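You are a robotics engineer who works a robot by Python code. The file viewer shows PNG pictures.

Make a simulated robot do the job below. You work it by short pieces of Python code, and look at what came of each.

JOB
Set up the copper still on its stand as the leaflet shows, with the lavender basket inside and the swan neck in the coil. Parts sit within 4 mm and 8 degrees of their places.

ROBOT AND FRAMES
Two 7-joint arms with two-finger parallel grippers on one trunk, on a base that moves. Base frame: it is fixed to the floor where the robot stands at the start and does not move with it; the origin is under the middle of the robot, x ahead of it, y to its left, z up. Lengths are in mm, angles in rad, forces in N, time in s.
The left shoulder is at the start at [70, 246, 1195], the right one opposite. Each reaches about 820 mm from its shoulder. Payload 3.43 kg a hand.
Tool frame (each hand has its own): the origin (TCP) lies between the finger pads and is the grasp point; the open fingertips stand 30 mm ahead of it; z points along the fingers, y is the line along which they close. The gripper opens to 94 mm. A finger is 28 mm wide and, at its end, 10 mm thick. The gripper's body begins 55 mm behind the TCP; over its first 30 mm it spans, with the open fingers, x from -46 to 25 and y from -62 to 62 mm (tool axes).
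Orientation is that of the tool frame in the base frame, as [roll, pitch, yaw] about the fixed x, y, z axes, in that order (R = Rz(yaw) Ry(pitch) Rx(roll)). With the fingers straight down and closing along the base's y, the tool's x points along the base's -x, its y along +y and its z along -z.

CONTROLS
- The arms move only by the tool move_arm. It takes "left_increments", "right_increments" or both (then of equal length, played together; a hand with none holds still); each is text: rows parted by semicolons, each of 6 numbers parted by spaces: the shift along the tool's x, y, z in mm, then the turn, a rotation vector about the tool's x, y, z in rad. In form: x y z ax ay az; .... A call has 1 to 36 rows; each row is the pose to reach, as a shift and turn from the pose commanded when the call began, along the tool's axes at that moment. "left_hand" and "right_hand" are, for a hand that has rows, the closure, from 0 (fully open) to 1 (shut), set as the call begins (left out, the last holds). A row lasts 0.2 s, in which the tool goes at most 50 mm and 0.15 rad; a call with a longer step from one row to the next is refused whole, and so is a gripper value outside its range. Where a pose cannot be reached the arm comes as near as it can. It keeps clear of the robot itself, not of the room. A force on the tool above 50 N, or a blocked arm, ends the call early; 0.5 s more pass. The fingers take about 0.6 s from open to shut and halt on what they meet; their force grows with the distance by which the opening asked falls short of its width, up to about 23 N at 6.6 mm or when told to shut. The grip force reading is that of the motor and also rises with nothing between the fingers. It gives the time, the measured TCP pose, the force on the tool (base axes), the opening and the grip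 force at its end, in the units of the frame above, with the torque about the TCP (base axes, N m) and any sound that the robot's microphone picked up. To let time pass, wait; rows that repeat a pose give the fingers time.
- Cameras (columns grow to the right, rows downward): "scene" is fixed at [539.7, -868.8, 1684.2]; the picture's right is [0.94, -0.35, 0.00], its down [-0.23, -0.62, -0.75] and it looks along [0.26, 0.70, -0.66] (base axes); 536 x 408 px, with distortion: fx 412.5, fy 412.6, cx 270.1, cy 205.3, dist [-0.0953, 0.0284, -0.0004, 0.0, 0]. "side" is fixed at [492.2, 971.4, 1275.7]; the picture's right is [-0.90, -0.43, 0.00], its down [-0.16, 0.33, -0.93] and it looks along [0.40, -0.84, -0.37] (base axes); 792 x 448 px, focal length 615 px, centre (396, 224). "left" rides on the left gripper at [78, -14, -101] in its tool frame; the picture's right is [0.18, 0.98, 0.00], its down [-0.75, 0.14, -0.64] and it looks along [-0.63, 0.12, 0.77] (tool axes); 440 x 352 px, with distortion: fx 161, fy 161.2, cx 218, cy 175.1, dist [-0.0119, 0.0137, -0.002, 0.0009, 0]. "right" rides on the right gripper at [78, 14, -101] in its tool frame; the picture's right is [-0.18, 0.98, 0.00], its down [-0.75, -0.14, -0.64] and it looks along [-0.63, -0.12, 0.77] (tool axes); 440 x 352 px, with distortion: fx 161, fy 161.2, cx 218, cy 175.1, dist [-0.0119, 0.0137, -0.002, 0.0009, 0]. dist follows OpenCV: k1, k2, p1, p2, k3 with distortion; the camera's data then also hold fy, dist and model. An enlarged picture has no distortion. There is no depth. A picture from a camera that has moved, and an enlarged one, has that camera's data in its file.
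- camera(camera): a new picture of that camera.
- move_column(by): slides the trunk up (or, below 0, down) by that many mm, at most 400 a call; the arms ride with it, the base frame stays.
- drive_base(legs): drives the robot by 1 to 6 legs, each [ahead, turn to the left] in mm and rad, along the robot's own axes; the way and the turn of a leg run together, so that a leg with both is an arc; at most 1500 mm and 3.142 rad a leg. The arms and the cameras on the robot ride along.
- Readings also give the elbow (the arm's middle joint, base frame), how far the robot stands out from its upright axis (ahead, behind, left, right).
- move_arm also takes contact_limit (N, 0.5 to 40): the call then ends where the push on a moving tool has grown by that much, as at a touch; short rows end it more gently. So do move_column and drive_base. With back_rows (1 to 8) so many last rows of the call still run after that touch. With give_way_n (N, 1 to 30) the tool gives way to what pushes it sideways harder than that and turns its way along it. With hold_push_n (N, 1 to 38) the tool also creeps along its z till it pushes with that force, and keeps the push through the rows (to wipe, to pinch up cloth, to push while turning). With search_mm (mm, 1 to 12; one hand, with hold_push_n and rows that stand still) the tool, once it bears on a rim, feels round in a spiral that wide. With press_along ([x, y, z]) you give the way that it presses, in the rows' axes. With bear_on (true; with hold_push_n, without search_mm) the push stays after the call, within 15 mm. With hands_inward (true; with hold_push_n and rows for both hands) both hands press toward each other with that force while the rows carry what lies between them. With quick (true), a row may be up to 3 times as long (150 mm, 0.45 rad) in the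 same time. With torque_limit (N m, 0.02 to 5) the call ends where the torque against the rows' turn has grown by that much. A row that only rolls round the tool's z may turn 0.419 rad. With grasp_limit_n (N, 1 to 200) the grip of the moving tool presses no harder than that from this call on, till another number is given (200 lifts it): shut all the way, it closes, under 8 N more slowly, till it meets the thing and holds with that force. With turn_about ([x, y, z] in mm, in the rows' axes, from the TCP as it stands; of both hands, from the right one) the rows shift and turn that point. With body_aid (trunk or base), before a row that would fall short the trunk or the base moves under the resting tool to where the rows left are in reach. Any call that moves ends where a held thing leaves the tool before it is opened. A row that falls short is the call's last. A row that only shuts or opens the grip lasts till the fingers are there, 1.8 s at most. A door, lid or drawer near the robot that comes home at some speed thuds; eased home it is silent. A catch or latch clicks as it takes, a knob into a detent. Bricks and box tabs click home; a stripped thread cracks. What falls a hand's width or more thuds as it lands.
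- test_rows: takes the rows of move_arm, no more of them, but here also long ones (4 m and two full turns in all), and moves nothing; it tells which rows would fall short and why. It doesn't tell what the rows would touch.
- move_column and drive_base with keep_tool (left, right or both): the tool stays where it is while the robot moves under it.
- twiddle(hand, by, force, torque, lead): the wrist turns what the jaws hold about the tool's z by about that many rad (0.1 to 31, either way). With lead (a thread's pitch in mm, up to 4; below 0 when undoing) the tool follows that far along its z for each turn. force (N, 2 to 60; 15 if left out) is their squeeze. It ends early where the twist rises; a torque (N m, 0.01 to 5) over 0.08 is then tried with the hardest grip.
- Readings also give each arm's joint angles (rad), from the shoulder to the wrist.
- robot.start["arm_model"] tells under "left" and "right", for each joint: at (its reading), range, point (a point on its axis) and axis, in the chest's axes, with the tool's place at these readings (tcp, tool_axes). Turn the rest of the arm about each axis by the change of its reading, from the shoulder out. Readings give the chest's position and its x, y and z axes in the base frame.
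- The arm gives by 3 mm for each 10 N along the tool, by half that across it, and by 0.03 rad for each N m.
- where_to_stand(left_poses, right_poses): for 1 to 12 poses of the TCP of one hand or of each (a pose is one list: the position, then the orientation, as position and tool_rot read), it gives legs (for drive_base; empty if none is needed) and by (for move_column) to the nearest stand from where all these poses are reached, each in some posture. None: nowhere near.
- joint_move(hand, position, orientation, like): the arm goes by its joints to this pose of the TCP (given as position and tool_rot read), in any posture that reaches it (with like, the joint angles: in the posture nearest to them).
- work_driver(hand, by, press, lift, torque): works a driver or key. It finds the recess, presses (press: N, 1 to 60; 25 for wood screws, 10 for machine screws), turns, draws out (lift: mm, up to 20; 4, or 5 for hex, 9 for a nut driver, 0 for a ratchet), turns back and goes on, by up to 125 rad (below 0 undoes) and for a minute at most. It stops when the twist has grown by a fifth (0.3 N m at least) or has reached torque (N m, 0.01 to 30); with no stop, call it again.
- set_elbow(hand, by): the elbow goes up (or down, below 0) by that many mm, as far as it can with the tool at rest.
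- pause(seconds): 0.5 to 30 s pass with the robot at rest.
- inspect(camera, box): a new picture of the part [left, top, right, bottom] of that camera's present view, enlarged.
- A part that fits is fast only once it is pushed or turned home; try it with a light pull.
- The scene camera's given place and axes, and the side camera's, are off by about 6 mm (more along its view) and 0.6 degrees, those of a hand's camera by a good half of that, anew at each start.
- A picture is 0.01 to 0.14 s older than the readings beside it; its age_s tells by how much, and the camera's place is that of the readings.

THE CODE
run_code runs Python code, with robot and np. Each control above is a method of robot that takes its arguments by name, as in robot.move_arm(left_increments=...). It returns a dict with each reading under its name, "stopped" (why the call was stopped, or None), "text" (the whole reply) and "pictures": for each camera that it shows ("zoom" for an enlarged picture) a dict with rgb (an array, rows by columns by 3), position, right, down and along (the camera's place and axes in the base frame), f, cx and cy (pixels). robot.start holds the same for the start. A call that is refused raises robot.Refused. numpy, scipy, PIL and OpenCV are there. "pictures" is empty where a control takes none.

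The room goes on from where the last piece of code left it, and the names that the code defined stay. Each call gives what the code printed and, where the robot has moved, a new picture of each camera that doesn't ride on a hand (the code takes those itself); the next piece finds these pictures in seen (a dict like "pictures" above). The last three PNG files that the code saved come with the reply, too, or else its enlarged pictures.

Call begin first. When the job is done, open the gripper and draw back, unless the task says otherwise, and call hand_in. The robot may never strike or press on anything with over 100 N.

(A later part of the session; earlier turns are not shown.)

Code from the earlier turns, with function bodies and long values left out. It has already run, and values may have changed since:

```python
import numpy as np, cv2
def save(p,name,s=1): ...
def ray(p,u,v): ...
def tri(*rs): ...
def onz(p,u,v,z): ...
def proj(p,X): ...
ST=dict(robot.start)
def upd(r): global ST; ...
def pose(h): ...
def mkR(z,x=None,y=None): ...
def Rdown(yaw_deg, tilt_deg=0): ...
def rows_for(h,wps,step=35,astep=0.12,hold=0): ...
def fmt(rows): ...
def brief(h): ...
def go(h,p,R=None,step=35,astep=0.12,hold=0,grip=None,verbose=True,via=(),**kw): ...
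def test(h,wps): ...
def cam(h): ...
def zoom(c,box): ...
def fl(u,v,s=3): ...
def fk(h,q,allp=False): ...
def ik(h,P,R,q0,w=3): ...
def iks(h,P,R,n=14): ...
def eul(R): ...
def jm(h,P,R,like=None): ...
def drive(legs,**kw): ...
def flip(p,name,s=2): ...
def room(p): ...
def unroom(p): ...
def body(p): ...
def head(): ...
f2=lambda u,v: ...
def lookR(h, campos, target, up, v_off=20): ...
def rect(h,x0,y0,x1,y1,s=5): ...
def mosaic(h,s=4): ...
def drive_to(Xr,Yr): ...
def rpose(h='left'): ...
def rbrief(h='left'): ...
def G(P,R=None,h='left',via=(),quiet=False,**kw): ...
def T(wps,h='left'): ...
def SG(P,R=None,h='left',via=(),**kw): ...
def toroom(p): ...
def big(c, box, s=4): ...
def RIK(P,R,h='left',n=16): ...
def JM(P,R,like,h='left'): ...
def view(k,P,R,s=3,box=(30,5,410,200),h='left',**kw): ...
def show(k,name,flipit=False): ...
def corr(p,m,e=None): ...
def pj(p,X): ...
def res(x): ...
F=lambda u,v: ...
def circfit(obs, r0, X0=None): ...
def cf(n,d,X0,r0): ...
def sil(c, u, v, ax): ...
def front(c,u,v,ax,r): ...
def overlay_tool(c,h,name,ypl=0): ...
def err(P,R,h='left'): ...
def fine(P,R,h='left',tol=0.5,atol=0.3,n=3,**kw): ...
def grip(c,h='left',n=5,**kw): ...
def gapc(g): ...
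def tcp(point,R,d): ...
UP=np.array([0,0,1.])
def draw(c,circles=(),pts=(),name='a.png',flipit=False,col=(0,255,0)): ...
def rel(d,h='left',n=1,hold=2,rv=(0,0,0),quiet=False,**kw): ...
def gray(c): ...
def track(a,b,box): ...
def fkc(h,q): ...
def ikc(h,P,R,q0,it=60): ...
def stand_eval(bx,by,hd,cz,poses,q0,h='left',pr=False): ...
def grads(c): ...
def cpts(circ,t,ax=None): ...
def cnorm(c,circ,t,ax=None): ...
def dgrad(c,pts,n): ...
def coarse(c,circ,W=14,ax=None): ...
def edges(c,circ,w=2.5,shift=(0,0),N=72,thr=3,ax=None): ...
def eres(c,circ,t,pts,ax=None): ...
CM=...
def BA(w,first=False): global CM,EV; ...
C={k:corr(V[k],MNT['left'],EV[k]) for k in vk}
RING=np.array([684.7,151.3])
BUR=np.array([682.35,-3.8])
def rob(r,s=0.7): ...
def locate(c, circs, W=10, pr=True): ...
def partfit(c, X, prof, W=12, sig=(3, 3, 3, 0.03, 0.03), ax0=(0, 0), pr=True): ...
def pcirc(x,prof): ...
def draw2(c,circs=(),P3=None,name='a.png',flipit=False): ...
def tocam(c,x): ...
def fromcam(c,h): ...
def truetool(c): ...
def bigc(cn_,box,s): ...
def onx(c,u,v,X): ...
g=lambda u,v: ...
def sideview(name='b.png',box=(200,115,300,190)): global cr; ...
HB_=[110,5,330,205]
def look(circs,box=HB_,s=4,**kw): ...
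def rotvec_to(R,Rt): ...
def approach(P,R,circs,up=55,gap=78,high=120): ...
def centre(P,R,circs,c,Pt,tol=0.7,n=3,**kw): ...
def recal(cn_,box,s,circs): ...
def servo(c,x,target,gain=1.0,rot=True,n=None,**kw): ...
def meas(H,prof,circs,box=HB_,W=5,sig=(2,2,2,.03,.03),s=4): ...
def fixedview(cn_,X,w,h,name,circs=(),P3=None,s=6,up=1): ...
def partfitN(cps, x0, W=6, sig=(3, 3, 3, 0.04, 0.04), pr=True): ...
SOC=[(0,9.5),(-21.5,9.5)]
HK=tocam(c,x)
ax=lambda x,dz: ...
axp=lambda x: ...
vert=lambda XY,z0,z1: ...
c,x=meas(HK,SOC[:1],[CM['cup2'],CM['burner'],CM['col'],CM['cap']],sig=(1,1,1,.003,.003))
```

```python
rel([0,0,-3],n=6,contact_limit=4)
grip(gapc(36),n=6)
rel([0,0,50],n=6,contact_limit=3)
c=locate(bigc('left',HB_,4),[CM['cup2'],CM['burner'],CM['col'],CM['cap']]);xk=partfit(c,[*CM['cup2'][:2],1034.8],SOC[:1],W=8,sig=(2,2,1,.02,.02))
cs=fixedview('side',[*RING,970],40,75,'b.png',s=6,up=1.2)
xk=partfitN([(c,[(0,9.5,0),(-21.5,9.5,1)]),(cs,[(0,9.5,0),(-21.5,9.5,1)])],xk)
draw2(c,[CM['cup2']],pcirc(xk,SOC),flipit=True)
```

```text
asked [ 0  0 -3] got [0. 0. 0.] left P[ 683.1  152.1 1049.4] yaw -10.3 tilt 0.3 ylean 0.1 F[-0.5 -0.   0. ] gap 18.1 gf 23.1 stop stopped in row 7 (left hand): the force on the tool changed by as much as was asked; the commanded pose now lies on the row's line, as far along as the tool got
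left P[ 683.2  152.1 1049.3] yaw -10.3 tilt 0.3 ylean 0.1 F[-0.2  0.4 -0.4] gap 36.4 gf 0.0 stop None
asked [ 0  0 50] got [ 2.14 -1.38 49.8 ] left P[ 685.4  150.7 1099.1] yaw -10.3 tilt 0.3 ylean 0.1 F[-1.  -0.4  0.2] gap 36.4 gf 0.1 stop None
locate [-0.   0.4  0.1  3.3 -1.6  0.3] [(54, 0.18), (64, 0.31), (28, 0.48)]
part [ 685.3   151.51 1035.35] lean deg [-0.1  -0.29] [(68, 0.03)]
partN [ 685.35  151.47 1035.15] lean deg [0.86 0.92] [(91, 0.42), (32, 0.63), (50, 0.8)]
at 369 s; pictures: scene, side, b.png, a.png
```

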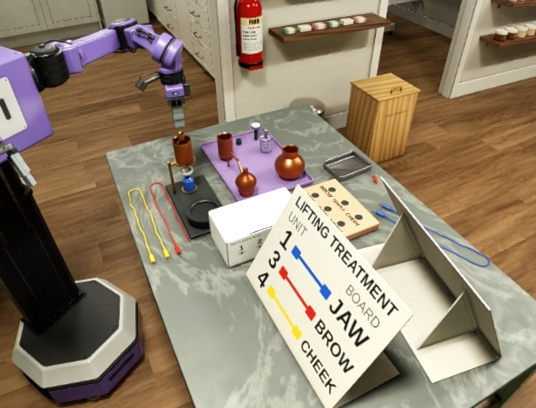

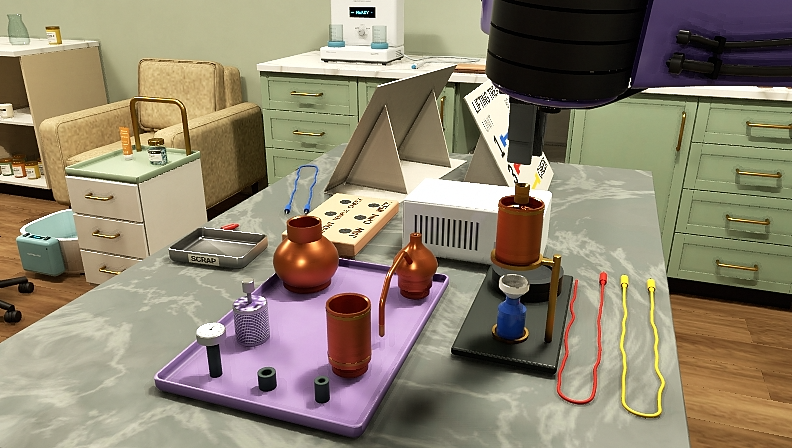

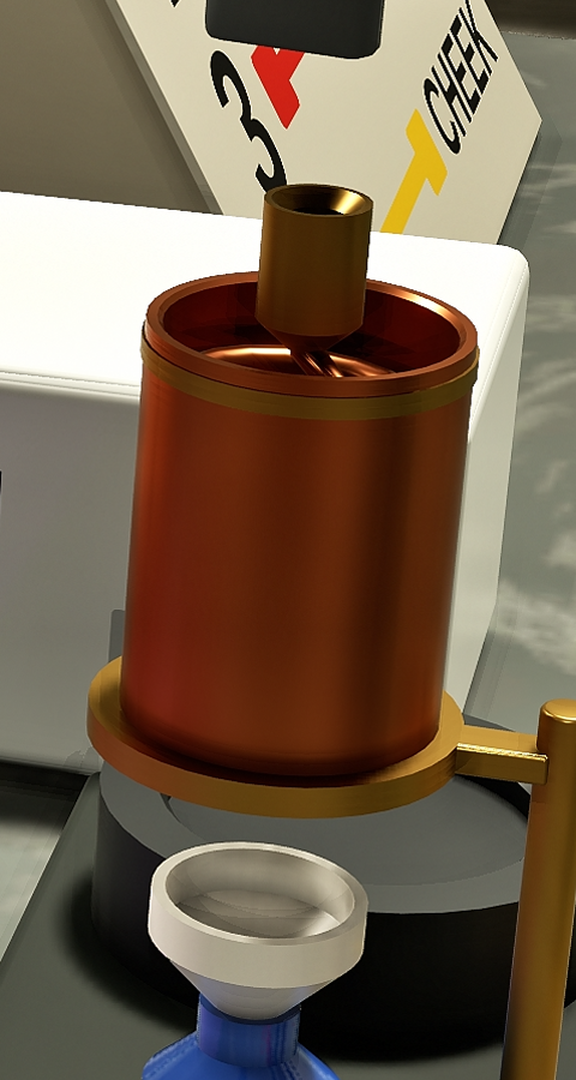

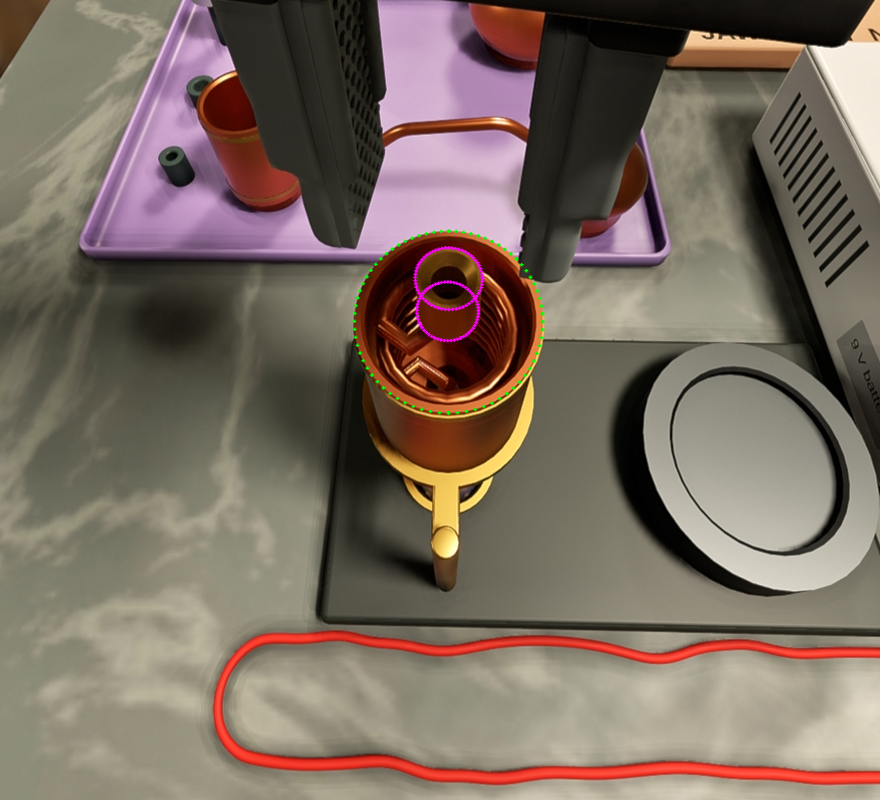

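```python
CM['sock']=np.array([685.3,151.5,1035.1,9.5])
Rp=Rdown(-15,28);Pp=tcp([1032.3,80.45,904.5],Rp,20);Pp2=Pp+np.r_[BUR-[1032.3,80.45],38]
print(T([([800,130,1110],Rdown(-15,15)),(Pp+UP*100,Rp),(Pp,Rp),(Pp+UP*135,Rp),([850,30,1057],Rp),([Pp2[0],Pp2[1],1057],Rp),(Pp2,Rp)]))
```

```text
every row is in reach
at 369 s; pictures: scene, side
```

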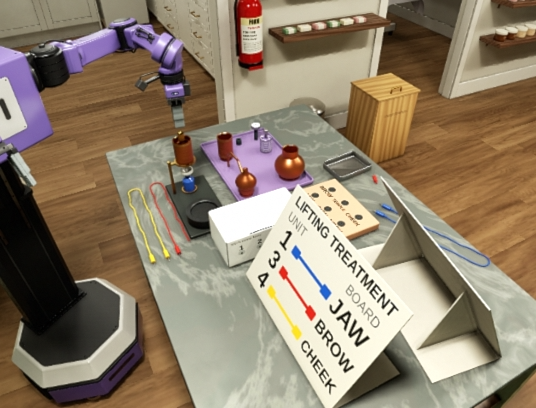

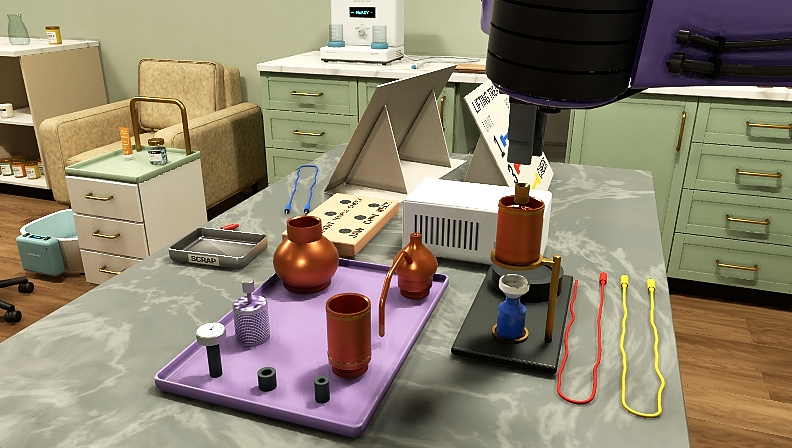

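```python
G([800,130,1115],Rdown(-15,15),step=25)
c,Pt,Rt=approach(Pp,Rp,[CM['pot']],up=40,gap=76,high=110)
rel(Pp+UP*2-Pt,n=10,hold=3,rv=rotvec_to(Rp,Rt),contact_limit=3)
c,Pt,Rt=look([CM['pot']]);print('true',Pt.round(1),'want',Pp.round(1))
c,Pt=centre(Pp,Rp,[CM['pot']],c,Pt,tol=0.7)
draw2(c,[CM['pot']],flipit=True)
cs=fixedview('side',[1032,80,890],55,60,'b.png',s=6)
print(ST['left_joint angles'],room(ST['left_elbow']),ST['chest position'])
```

```text
left P[ 799.6  128.9 1115.8] yaw -14.9 tilt 14.9 ylean 0.3 F[ 0.7  0.  -1. ] gap 36.4 gf 0.1 stop None
left P[1023.1   83.2 1033.4] yaw -15.0 tilt 28.0 ylean -0.1 F[-0.2  0.   0.6] gap 76.1 gf 0.0 stop None
left P[1023.    83.5  961.6] yaw -15.0 tilt 28.0 ylean -0.0 F[0.7 0.1 0.2] gap 76.1 gf 0.1 stop None
locate [ 0.3 -0.   1.1  0.5  0.3  0.1] [(66, 0.23)]
true [1024.1   83.7  961.1] want [1023.2   82.9  962.2]
asked [ -0.84  -0.83 -36.92] got [ -0.06  -1.3  -37.6 ] left P[1023.    82.2  924. ] yaw -15.0 tilt 28.0 ylean -0.0 F[ 0.2 -0.7 -0.5] gap 76.1 gf 0.0 stop None
locate [-0.6  1.3  0.3 -0.4 -0.2  0.6] [(67, 0.21)]
true [1023.7   81.6  925.1] want [1023.2   82.9  922.2]
locate [-0.4 -0.1  0.3  0.8 -0.   0.7] [(67, 0.16)]
true [1022.1   83.9  921.8] want [1023.2   82.9  922.2]
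locate [-0.5  0.4 -0.6  0.2 -0.3  0.1] [(66, 0.21)]
true [1023.    81.5  923. ] want [1023.2   82.9  922.2]
locate [-0.8 -0.2  1.2  1.4 -0.6  0. ] [(64, 0.19)]
true [1023.6   82.1  921.5] want [1023.2   82.9  922.2]
[1.278, 0.862, 1.538, 0.45, -1.374, -0.974, 0.709] [ 654.4  265.4 1177.9] [96.9, 284.5, 1241.2]
at 381 s; pictures: scene, side, a.png, b.png
```

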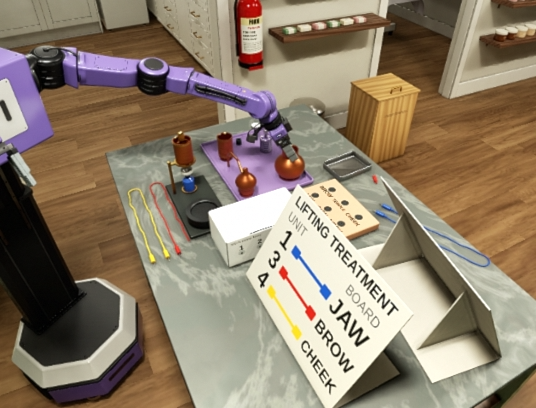

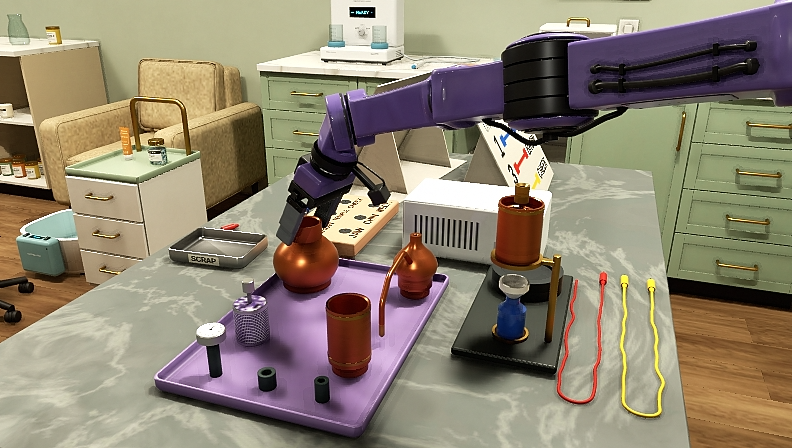

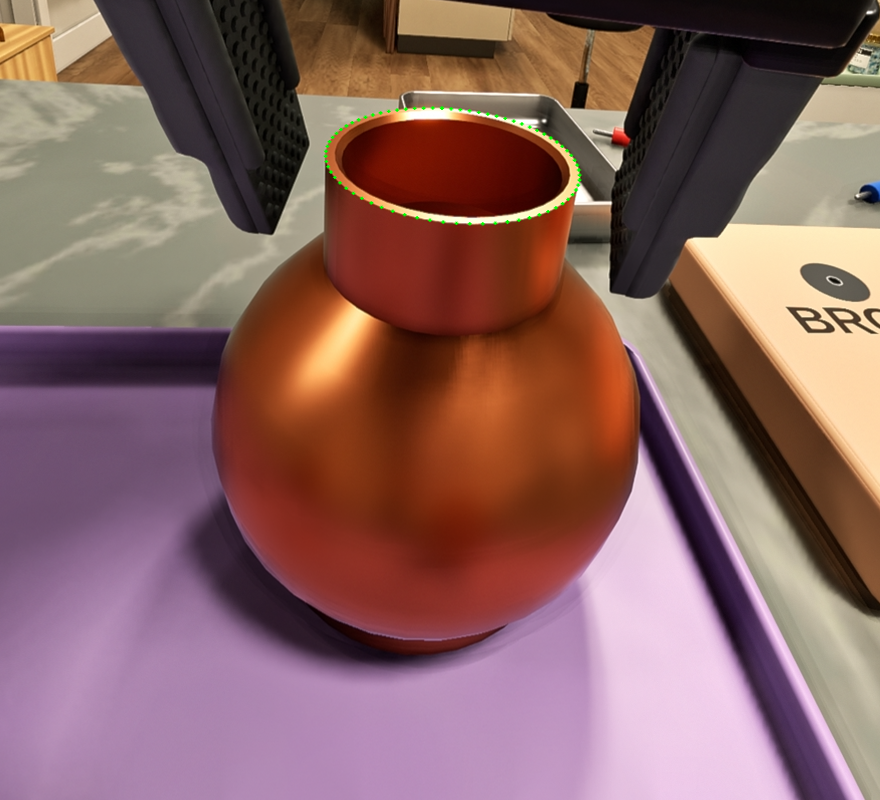

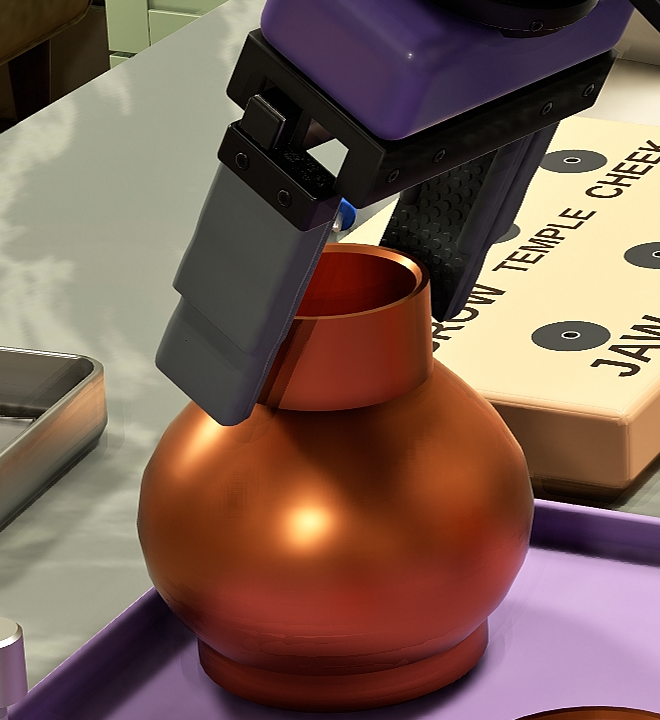

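```python
POT=[(0,28),(-26,28)]
grip(1.0,n=7)
c=bigc('left',HB_,4);x=partfit(c,CM['pot'][:3],POT,W=8,sig=(3,3,2,.02,.02));HP=tocam(c,x)
rel([0,0,20],n=6,hold=4)
c,x=meas(HP,POT,[],W=8);draw2(c,[],pcirc(x,POT+[(-110,39)]),flipit=True)
cs=fixedview('side',[1032,80,890],55,60,'b.png',P3=pcirc(x,POT+[(-110,39)]),s=6)
```

```text
left P[1022.8   82.8  922.2] yaw -15.0 tilt 28.0 ylean 0.0 F[-0.2  0.5  1.1] gap 55.4 gf 23.3 stop None
part [1031.21   81.83  914.47] lean deg [ 0.04 -0.12] [(64, 0.22), (33, 0.32)]
asked [ 0  0 20] got [ 1.42  0.83 20.  ] left P[1024.3   83.6  942.2] yaw -15.0 tilt 27.9 ylean 0.0 F[ 0.1  1.8 -4. ] gap 55.4 gf 23.1 stop None
part [1031.36   81.82  934.34] lean deg [-0.03 -0.17] [(68, 0.21), (34, 0.25)]
at 385 s; pictures: scene, side, a.png, b.png
```

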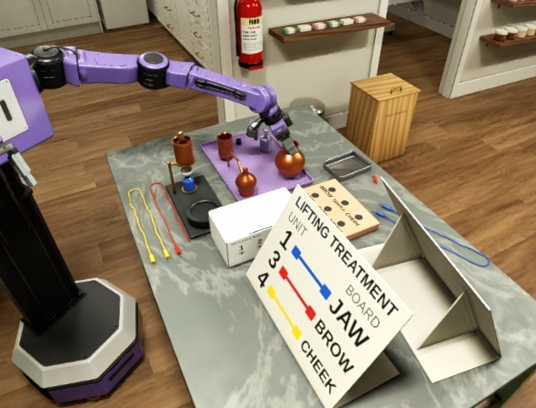

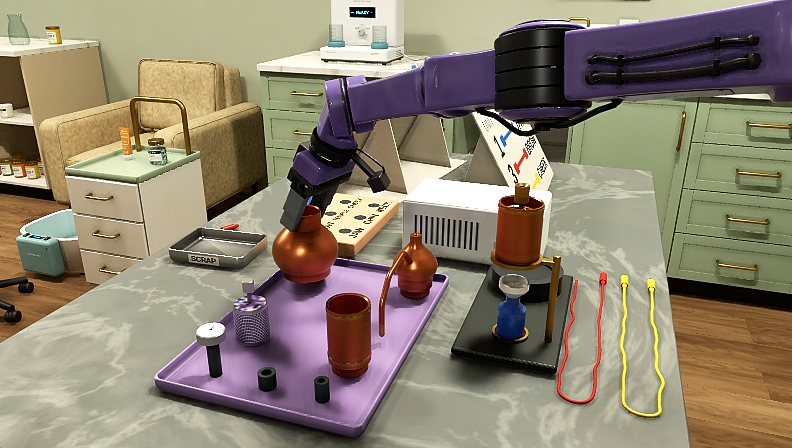

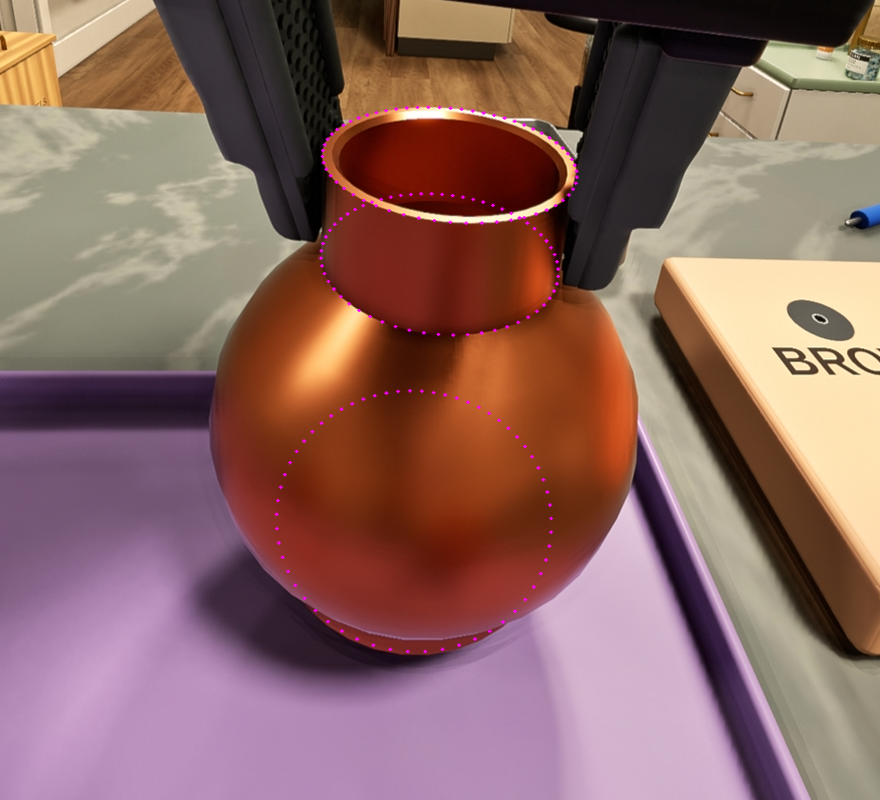

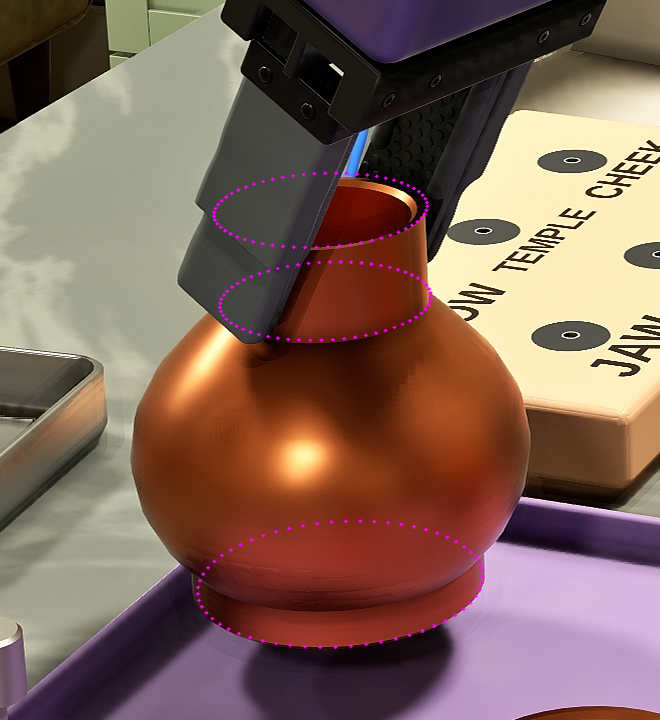

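```python
POT=[(0,28),(-26,28),(-110,39.5)]
P,R=rpose();SG([Pp2[0],Pp2[1],1060],Rp,via=[([P[0],P[1],1060],Rp),([850,5,1060],Rp)],step=20,hold=2)
G(Pp2+UP*35,Rp,step=12,hold=3)
c,x=meas(HP,POT,[CM['burner'],CM['sring']],W=6)
draw2(c,[CM['burner']],pcirc(x,POT),flipit=True)
cs=fixedview('side',[*BUR,900],50,60,'b.png',[CM['burner']],P3=pcirc(x,POT),s=6)
cc=fixedview('scene',[*BUR,900],30,35,'c.png',[CM['burner']],P3=pcirc(x,POT),s=6,up=2)
```

```text
left P[ 6.7150e+02 -3.0000e-01  1.0587e+03] yaw -15.1 tilt 28.3 ylean -0.2 F[ 0.4 -0.8 -4.8] gap 55.4 gf 23.1 stop None
left P[6.735e+02 1.000e-01 9.935e+02] yaw -15.0 tilt 28.2 ylean -0.1 F[ 0.   0.  -3.5] gap 55.4 gf 23.7 stop None
locate [ 0.2 -0.5 -0.1  0.7  0.2  0.2] [(30, 0.26)]
part [680.64  -2.32 986.15] lean deg [-0.01 -0.3 ] [(63, 0.22), (37, 0.56), (17, 0.24)]
at 393 s; pictures: scene, side, a.png, b.png, c.png
```

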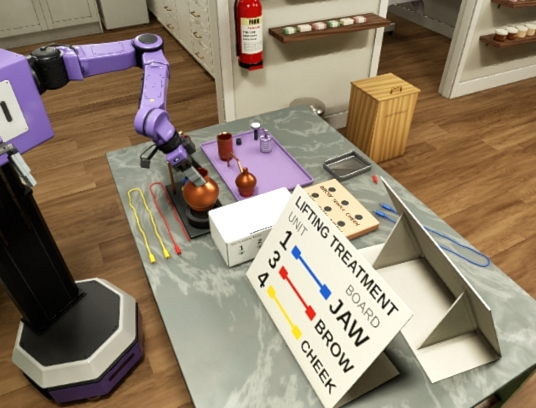

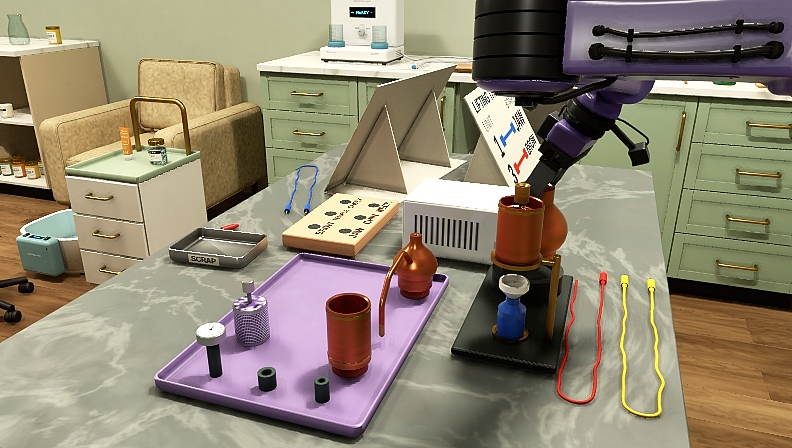

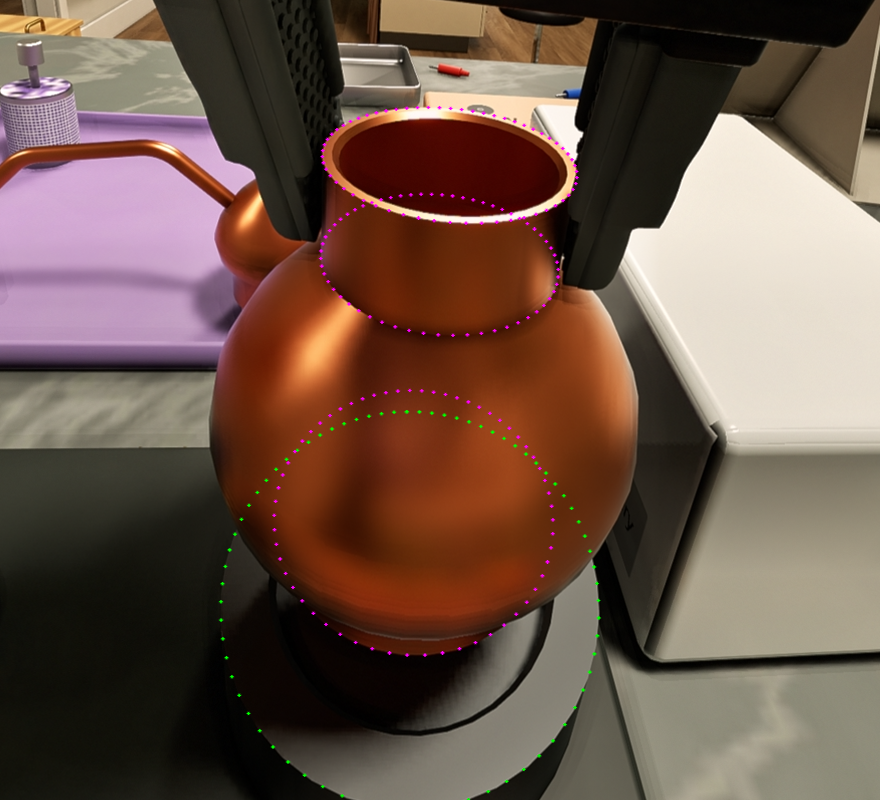

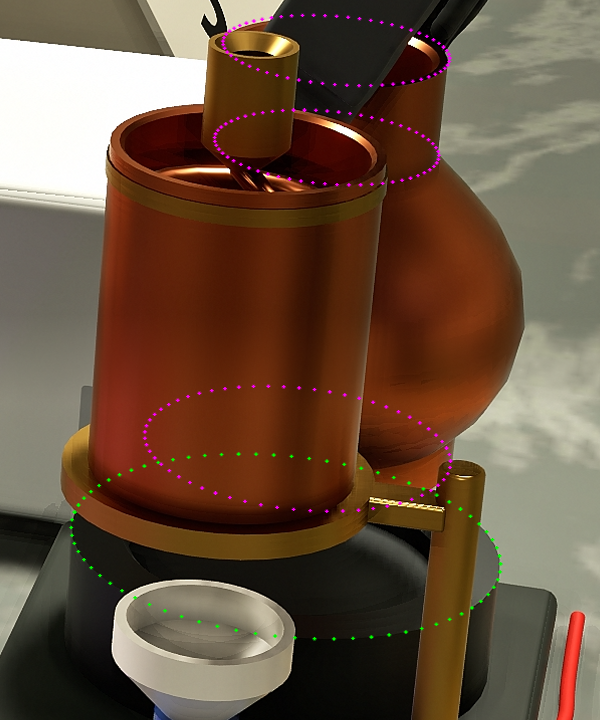

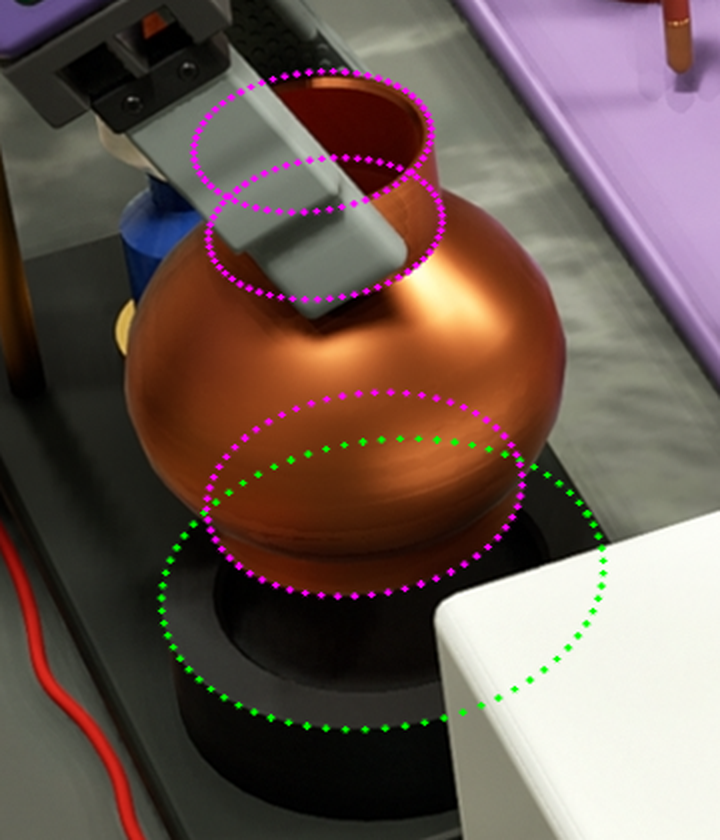

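```python
np.set_printoptions(suppress=True)
HP=tocam(c,x)
servo(c,x,[*BUR,962],n=6,contact_limit=3)
c,x=meas(HP,POT,[CM['burner']],W=4)
e=BUR-ax(x,-110)[:2];print('foot error',e)
if np.linalg.norm(e)>0.6: rel([*(e*0.8),-1.5],n=2)
rel([0,0,-16],n=16,contact_limit=6)
c,x=meas(HP,POT,[CM['burner']],W=4)
draw2(c,[CM['burner']],pcirc(x,POT),flipit=True)
cc=fixedview('scene',[*BUR,890],30,35,'c.png',s=6,up=2)
```

```text
asked [  1.74  -1.48 -24.11] got [  1.91  -1.65 -22.6 ] left P[675.4  -1.6 970.9] yaw -15.0 tilt 27.7 ylean 0.1 F[-0.1  0.6 -4.2] gap 55.4 gf 23.0 stop None
locate [-1.1 -0.1 -0.2  0.3 -1.2 -0.6] [(32, 0.26)]
part [682.91  -4.46 962.44] lean deg [0.09 0.18] [(63, 0.2), (37, 0.36), (11, 0.14)]
foot error [-0.22763034  0.49450748]
asked [  0   0 -16] got [ -1.18   1.06 -11.7 ] left P[674.3  -0.5 959.2] yaw -14.8 tilt 28.1 ylean 0.0 F[-0.6 -0.4 -2.5] gap 55.4 gf 23.6 stop stopped in row 18 (left hand): the force on the tool changed by as much as was asked; the commanded pose now lies on the row's line, as far along as the tool got
locate [-0.3  0.1 -0.  -0.1 -0.4 -0.1] [(29, 0.23)]
part [682.6   -4.63 949.9 ] lean deg [ 0.07 -0.13] [(63, 0.23), (36, 0.31), (2, 0.85)]
at 399 s; pictures: scene, side, a.png, c.png
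```

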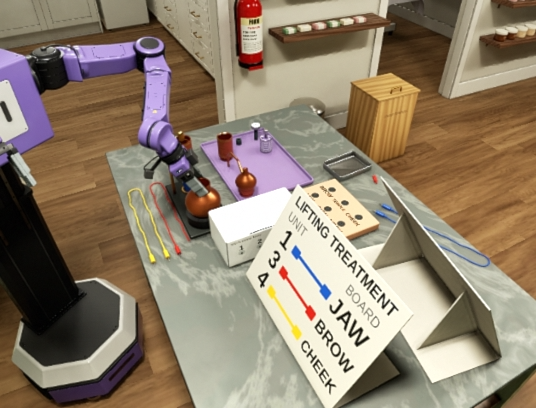

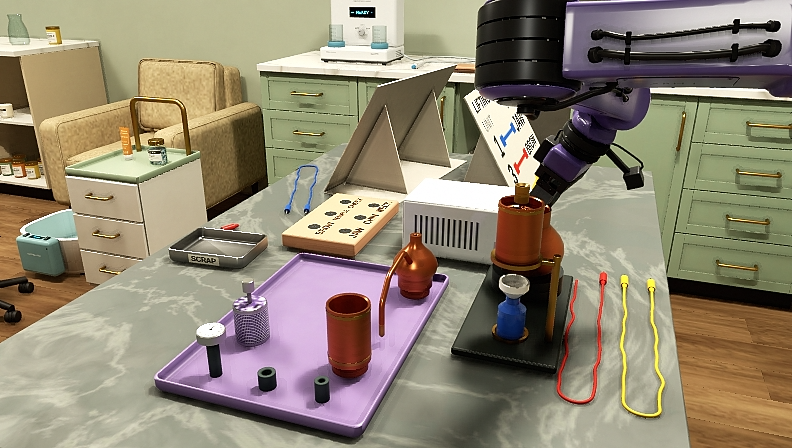

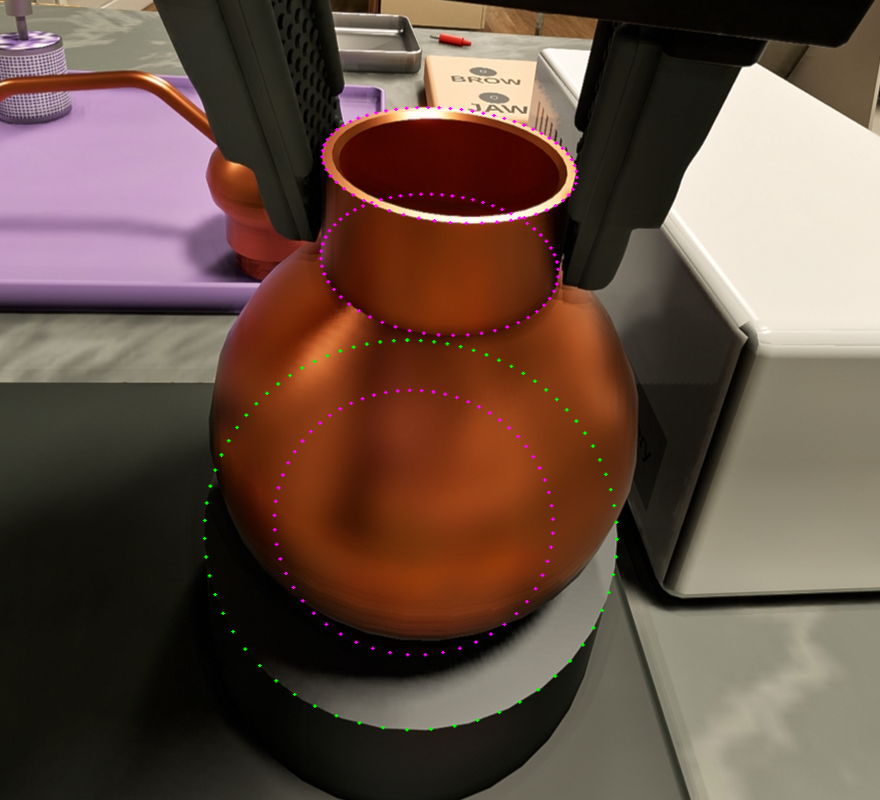

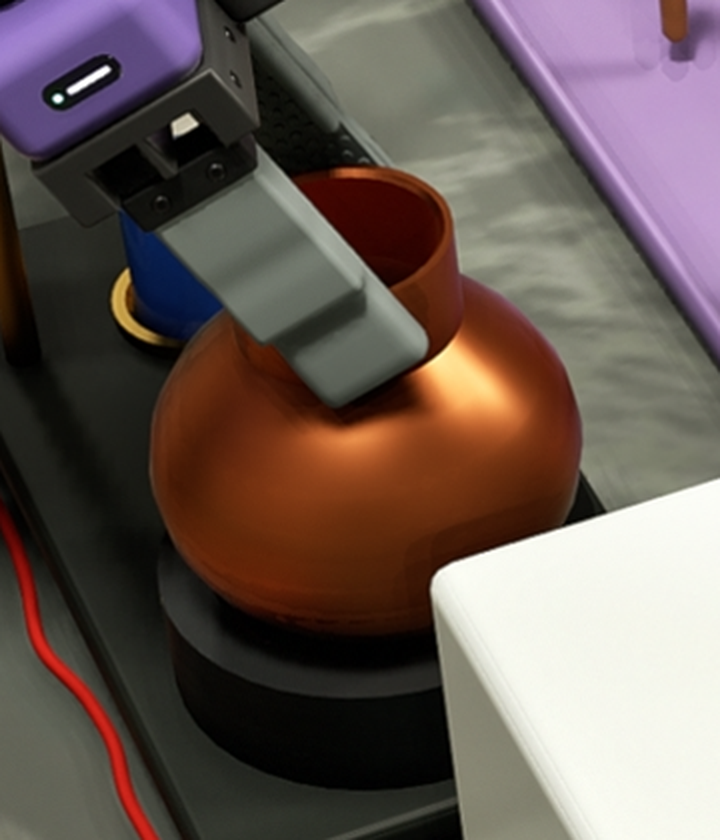

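```python
rel([0,0,-0.5],n=1,hold=1)
grip(gapc(76),n=6)
rel([0,0,45],n=6,contact_limit=3)
c=locate(bigc('left',HB_,4),[CM['burner']]);xp=partfit(c,[*BUR,949.7],POT[:2],W=8,sig=(2,2,1,.02,.02))
draw2(c,[CM['burner']],pcirc(xp,POT[:2]),flipit=True)
Rq=Rdown(-10,0);Pq=np.array([872.6,281.5,899.6-10])
print(T([([690,0,1140],Rdown(-10,10)),([800,100,1140],Rq),(Pq+UP*150,Rq),(Pq,Rq),(Pq+UP*190,Rq),([850,0,1080],Rq),([*BUR,1080],Rq),([*BUR,1020],Rq)]))
```

```text
asked [ 0.   0.  -0.5] got [ 0.19 -0.12  0.  ] left P[674.4  -0.6 959.2] yaw -14.8 tilt 28.0 ylean 0.0 F[-0.   1.2 -1.7] gap 55.4 gf 22.9 stop None
left P[675.3  -2.  956.6] yaw -14.8 tilt 28.0 ylean 0.0 F[-0.4  0.1 -0.6] gap 76.2 gf 0.0 stop None
asked [ 0  0 45] got [-1.23 -1.76 44.7 ] left P[ 674.    -3.8 1001.3] yaw -14.8 tilt 28.0 ylean 0.0 F[-0.7  0.5  0.7] gap 76.2 gf 0.0 stop None
locate [-1.  -0.1  0.   0.1 -1.2 -0.8] [(20, 0.23)]
part [682.5   -4.47 950.41] lean deg [-0.11 -0.17] [(71, 0.22), (37, 0.22)]
every row is in reach
at 404 s; pictures: scene, side, a.png
```

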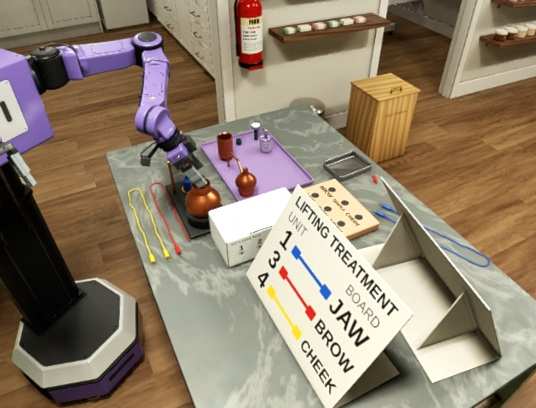

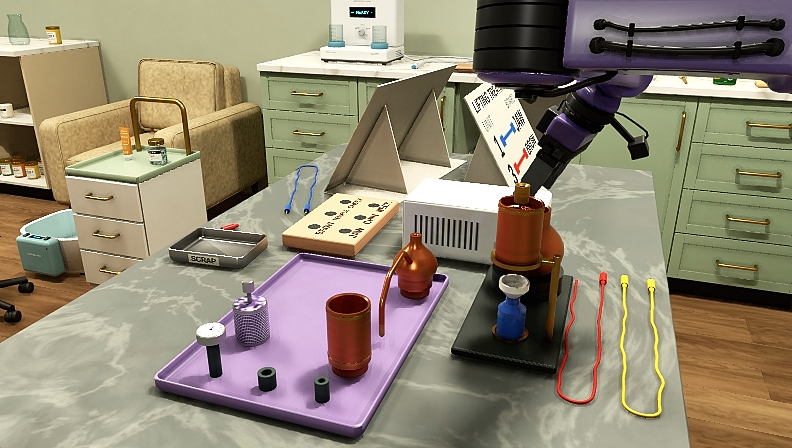

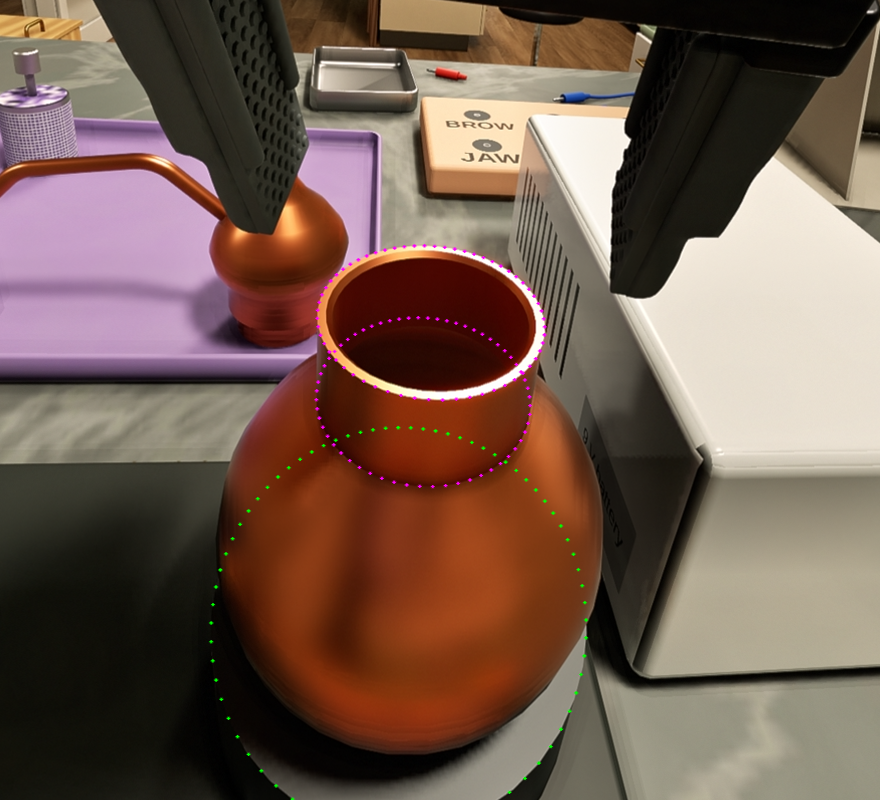

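```python
CM['pot2']=np.array([682.5,-4.4,950.0,28])
G([800,100,1140],Rq,via=[([690,0,1140],Rdown(-10,10))],step=25)
c,Pt,Rt=approach(Pq,Rq,[CM['col']],up=55,gap=74,high=150)
rel(Pq-Pt,n=14,hold=3,rv=rotvec_to(Rq,Rt),contact_limit=3)
c,Pt,Rt=look([CM['col']]);print('true',Pt.round(1),'want',Pq.round(1))
c,Pt=centre(Pq,Rq,[CM['col']],c,Pt,tol=0.8,n=2)
draw2(c,[CM['col']],flipit=True)
print('col step',front(C[13],*F(850,737),CM['col'],28),front(C[12],*F(270,705),CM['col'],28),'bands',front(C[13],*F(860,707),CM['col'],28.4),front(C[13],*F(858,721),CM['col'],28.4))
```

```text
left P[ 802.3  101.8 1140.3] yaw -10.3 tilt -0.2 ylean -0.1 F[ 0.7  0.  -0.3] gap 76.2 gf 0.0 stop None
left P[ 872.1  280.8 1042.2] yaw -9.9 tilt -0.0 ylean -0.1 F[-0.8 -0.1 -1.1] gap 74.3 gf 0.0 stop None
left P[871.8 283.  943.3] yaw -9.9 tilt 0.1 ylean 0.0 F[-0.1 -0.9 -0.8] gap 74.3 gf 0.0 stop None
locate [-0.5 -0.4 -0.7  0.3 -0.6 -0.1] [(67, 0.07)]
true [871.1 282.3 943.6] want [872.6 281.5 944.6]
asked [  1.53  -0.84 -54.02] got [  2.03  -0.66 -54.4 ] left P[873.9 282.3 888.9] yaw -9.9 tilt 0.1 ylean 0.0 F[-0.7 -0.1 -0.6] gap 74.3 gf 0.1 stop None
locate [-0.1  0.4  1.   0.   0.1  0.2] [(68, 0.17)]
true [874.8 282.2 888.4] want [872.6 281.5 889.6]
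locate [-0.4 -0.5 -0.6  0.1 -0.3  0. ] [(69, 0.24)]
true [870.  282.1 889.9] want [872.6 281.5 889.6]
locate [-0.6 -0.5 -0.8  0.1 -0.3  0.1] [(68, 0.24)]
true [872.1 280.  889.3] want [872.6 281.5 889.6]
col step 820.0 819.2 bands 829.5 825.4
at 417 s; pictures: scene, side, a.png
```

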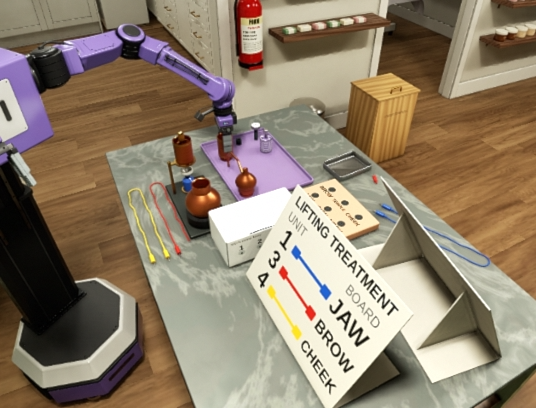

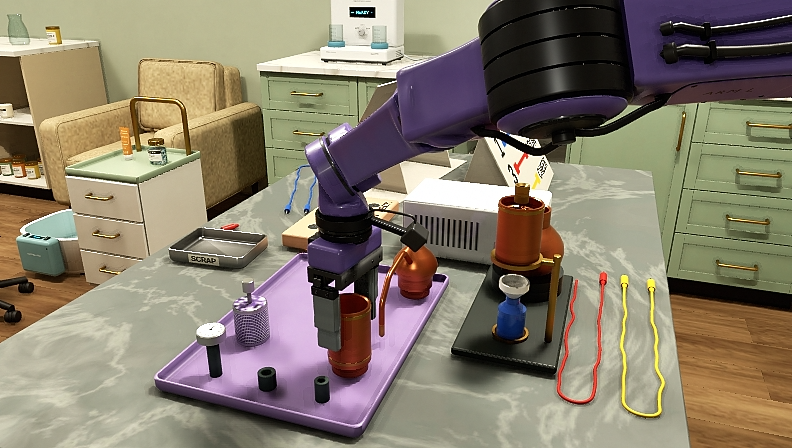

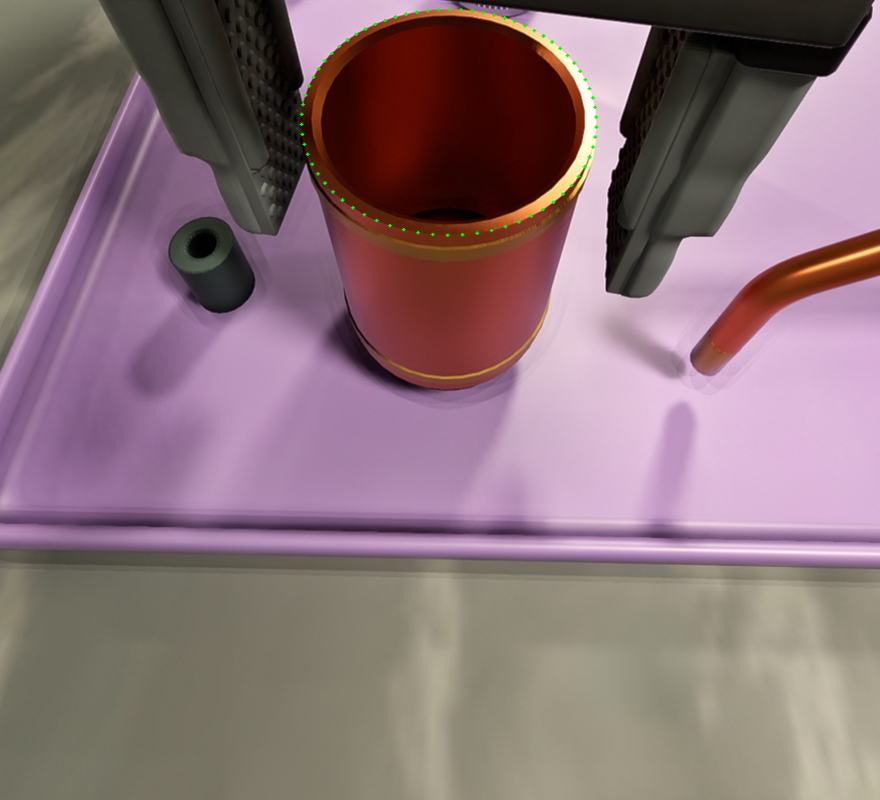

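```python
COL=[(0,28),(-80,28)]
grip(1.0,n=7,grasp_limit_n=20)
c=bigc('left',HB_,4);x=partfit(c,CM['col'][:3],COL,W=10,sig=(3,3,2,.01,.01));HQ=tocam(c,x)
rel([0,0,25],n=5,quiet=True);P,R=rpose()
SG([*BUR,1075],Rq,via=[([P[0],P[1],1085],Rq),([830,0,1085],Rq)],step=22,hold=3)
c,x=meas(HQ,COL,[CM['pot2'],CM['cup2'],CM['cap']],W=6,box=[110,5,400,205])
draw2(c,[CM['pot2'],CM['cup2'],CM['cap']],pcirc(x,COL),flipit=True)
cs=fixedview('side',[*BUR,1000],50,60,'b.png',[CM['pot2']],P3=pcirc(x,COL+[(-96,23)]),s=6)
cc=fixedview('scene',[*BUR,990],30,35,'c.png',[CM['pot2']],P3=pcirc(x,COL+[(-96,23)]),s=6,up=2)
```

```text
left P[873.2 281.5 889.1] yaw -9.9 tilt 0.0 ylean 0.1 F[ 0.1 -0.1  1.1] gap 55.1 gf 18.1 stop None
part [873.69 281.65 898.21] lean deg [-0.17 -0.92] [(46, 0.4), (32, 0.53)]
left P[ 680.8   -4.3 1074.4] yaw -10.0 tilt 0.3 ylean 0.0 F[-0.5 -0.1 -2.9] gap 55.0 gf 19.1 stop None
locate [-0.4 -1.  -0.   2.1 -2.5  2.9] [(36, 0.21), (57, 0.25)]
part [ 679.39   -4.23 1082.94] lean deg [-0.34 -1.25] [(46, 0.45), (28, 0.64)]
at 427 s; pictures: scene, side, a.png, b.png, c.png
```

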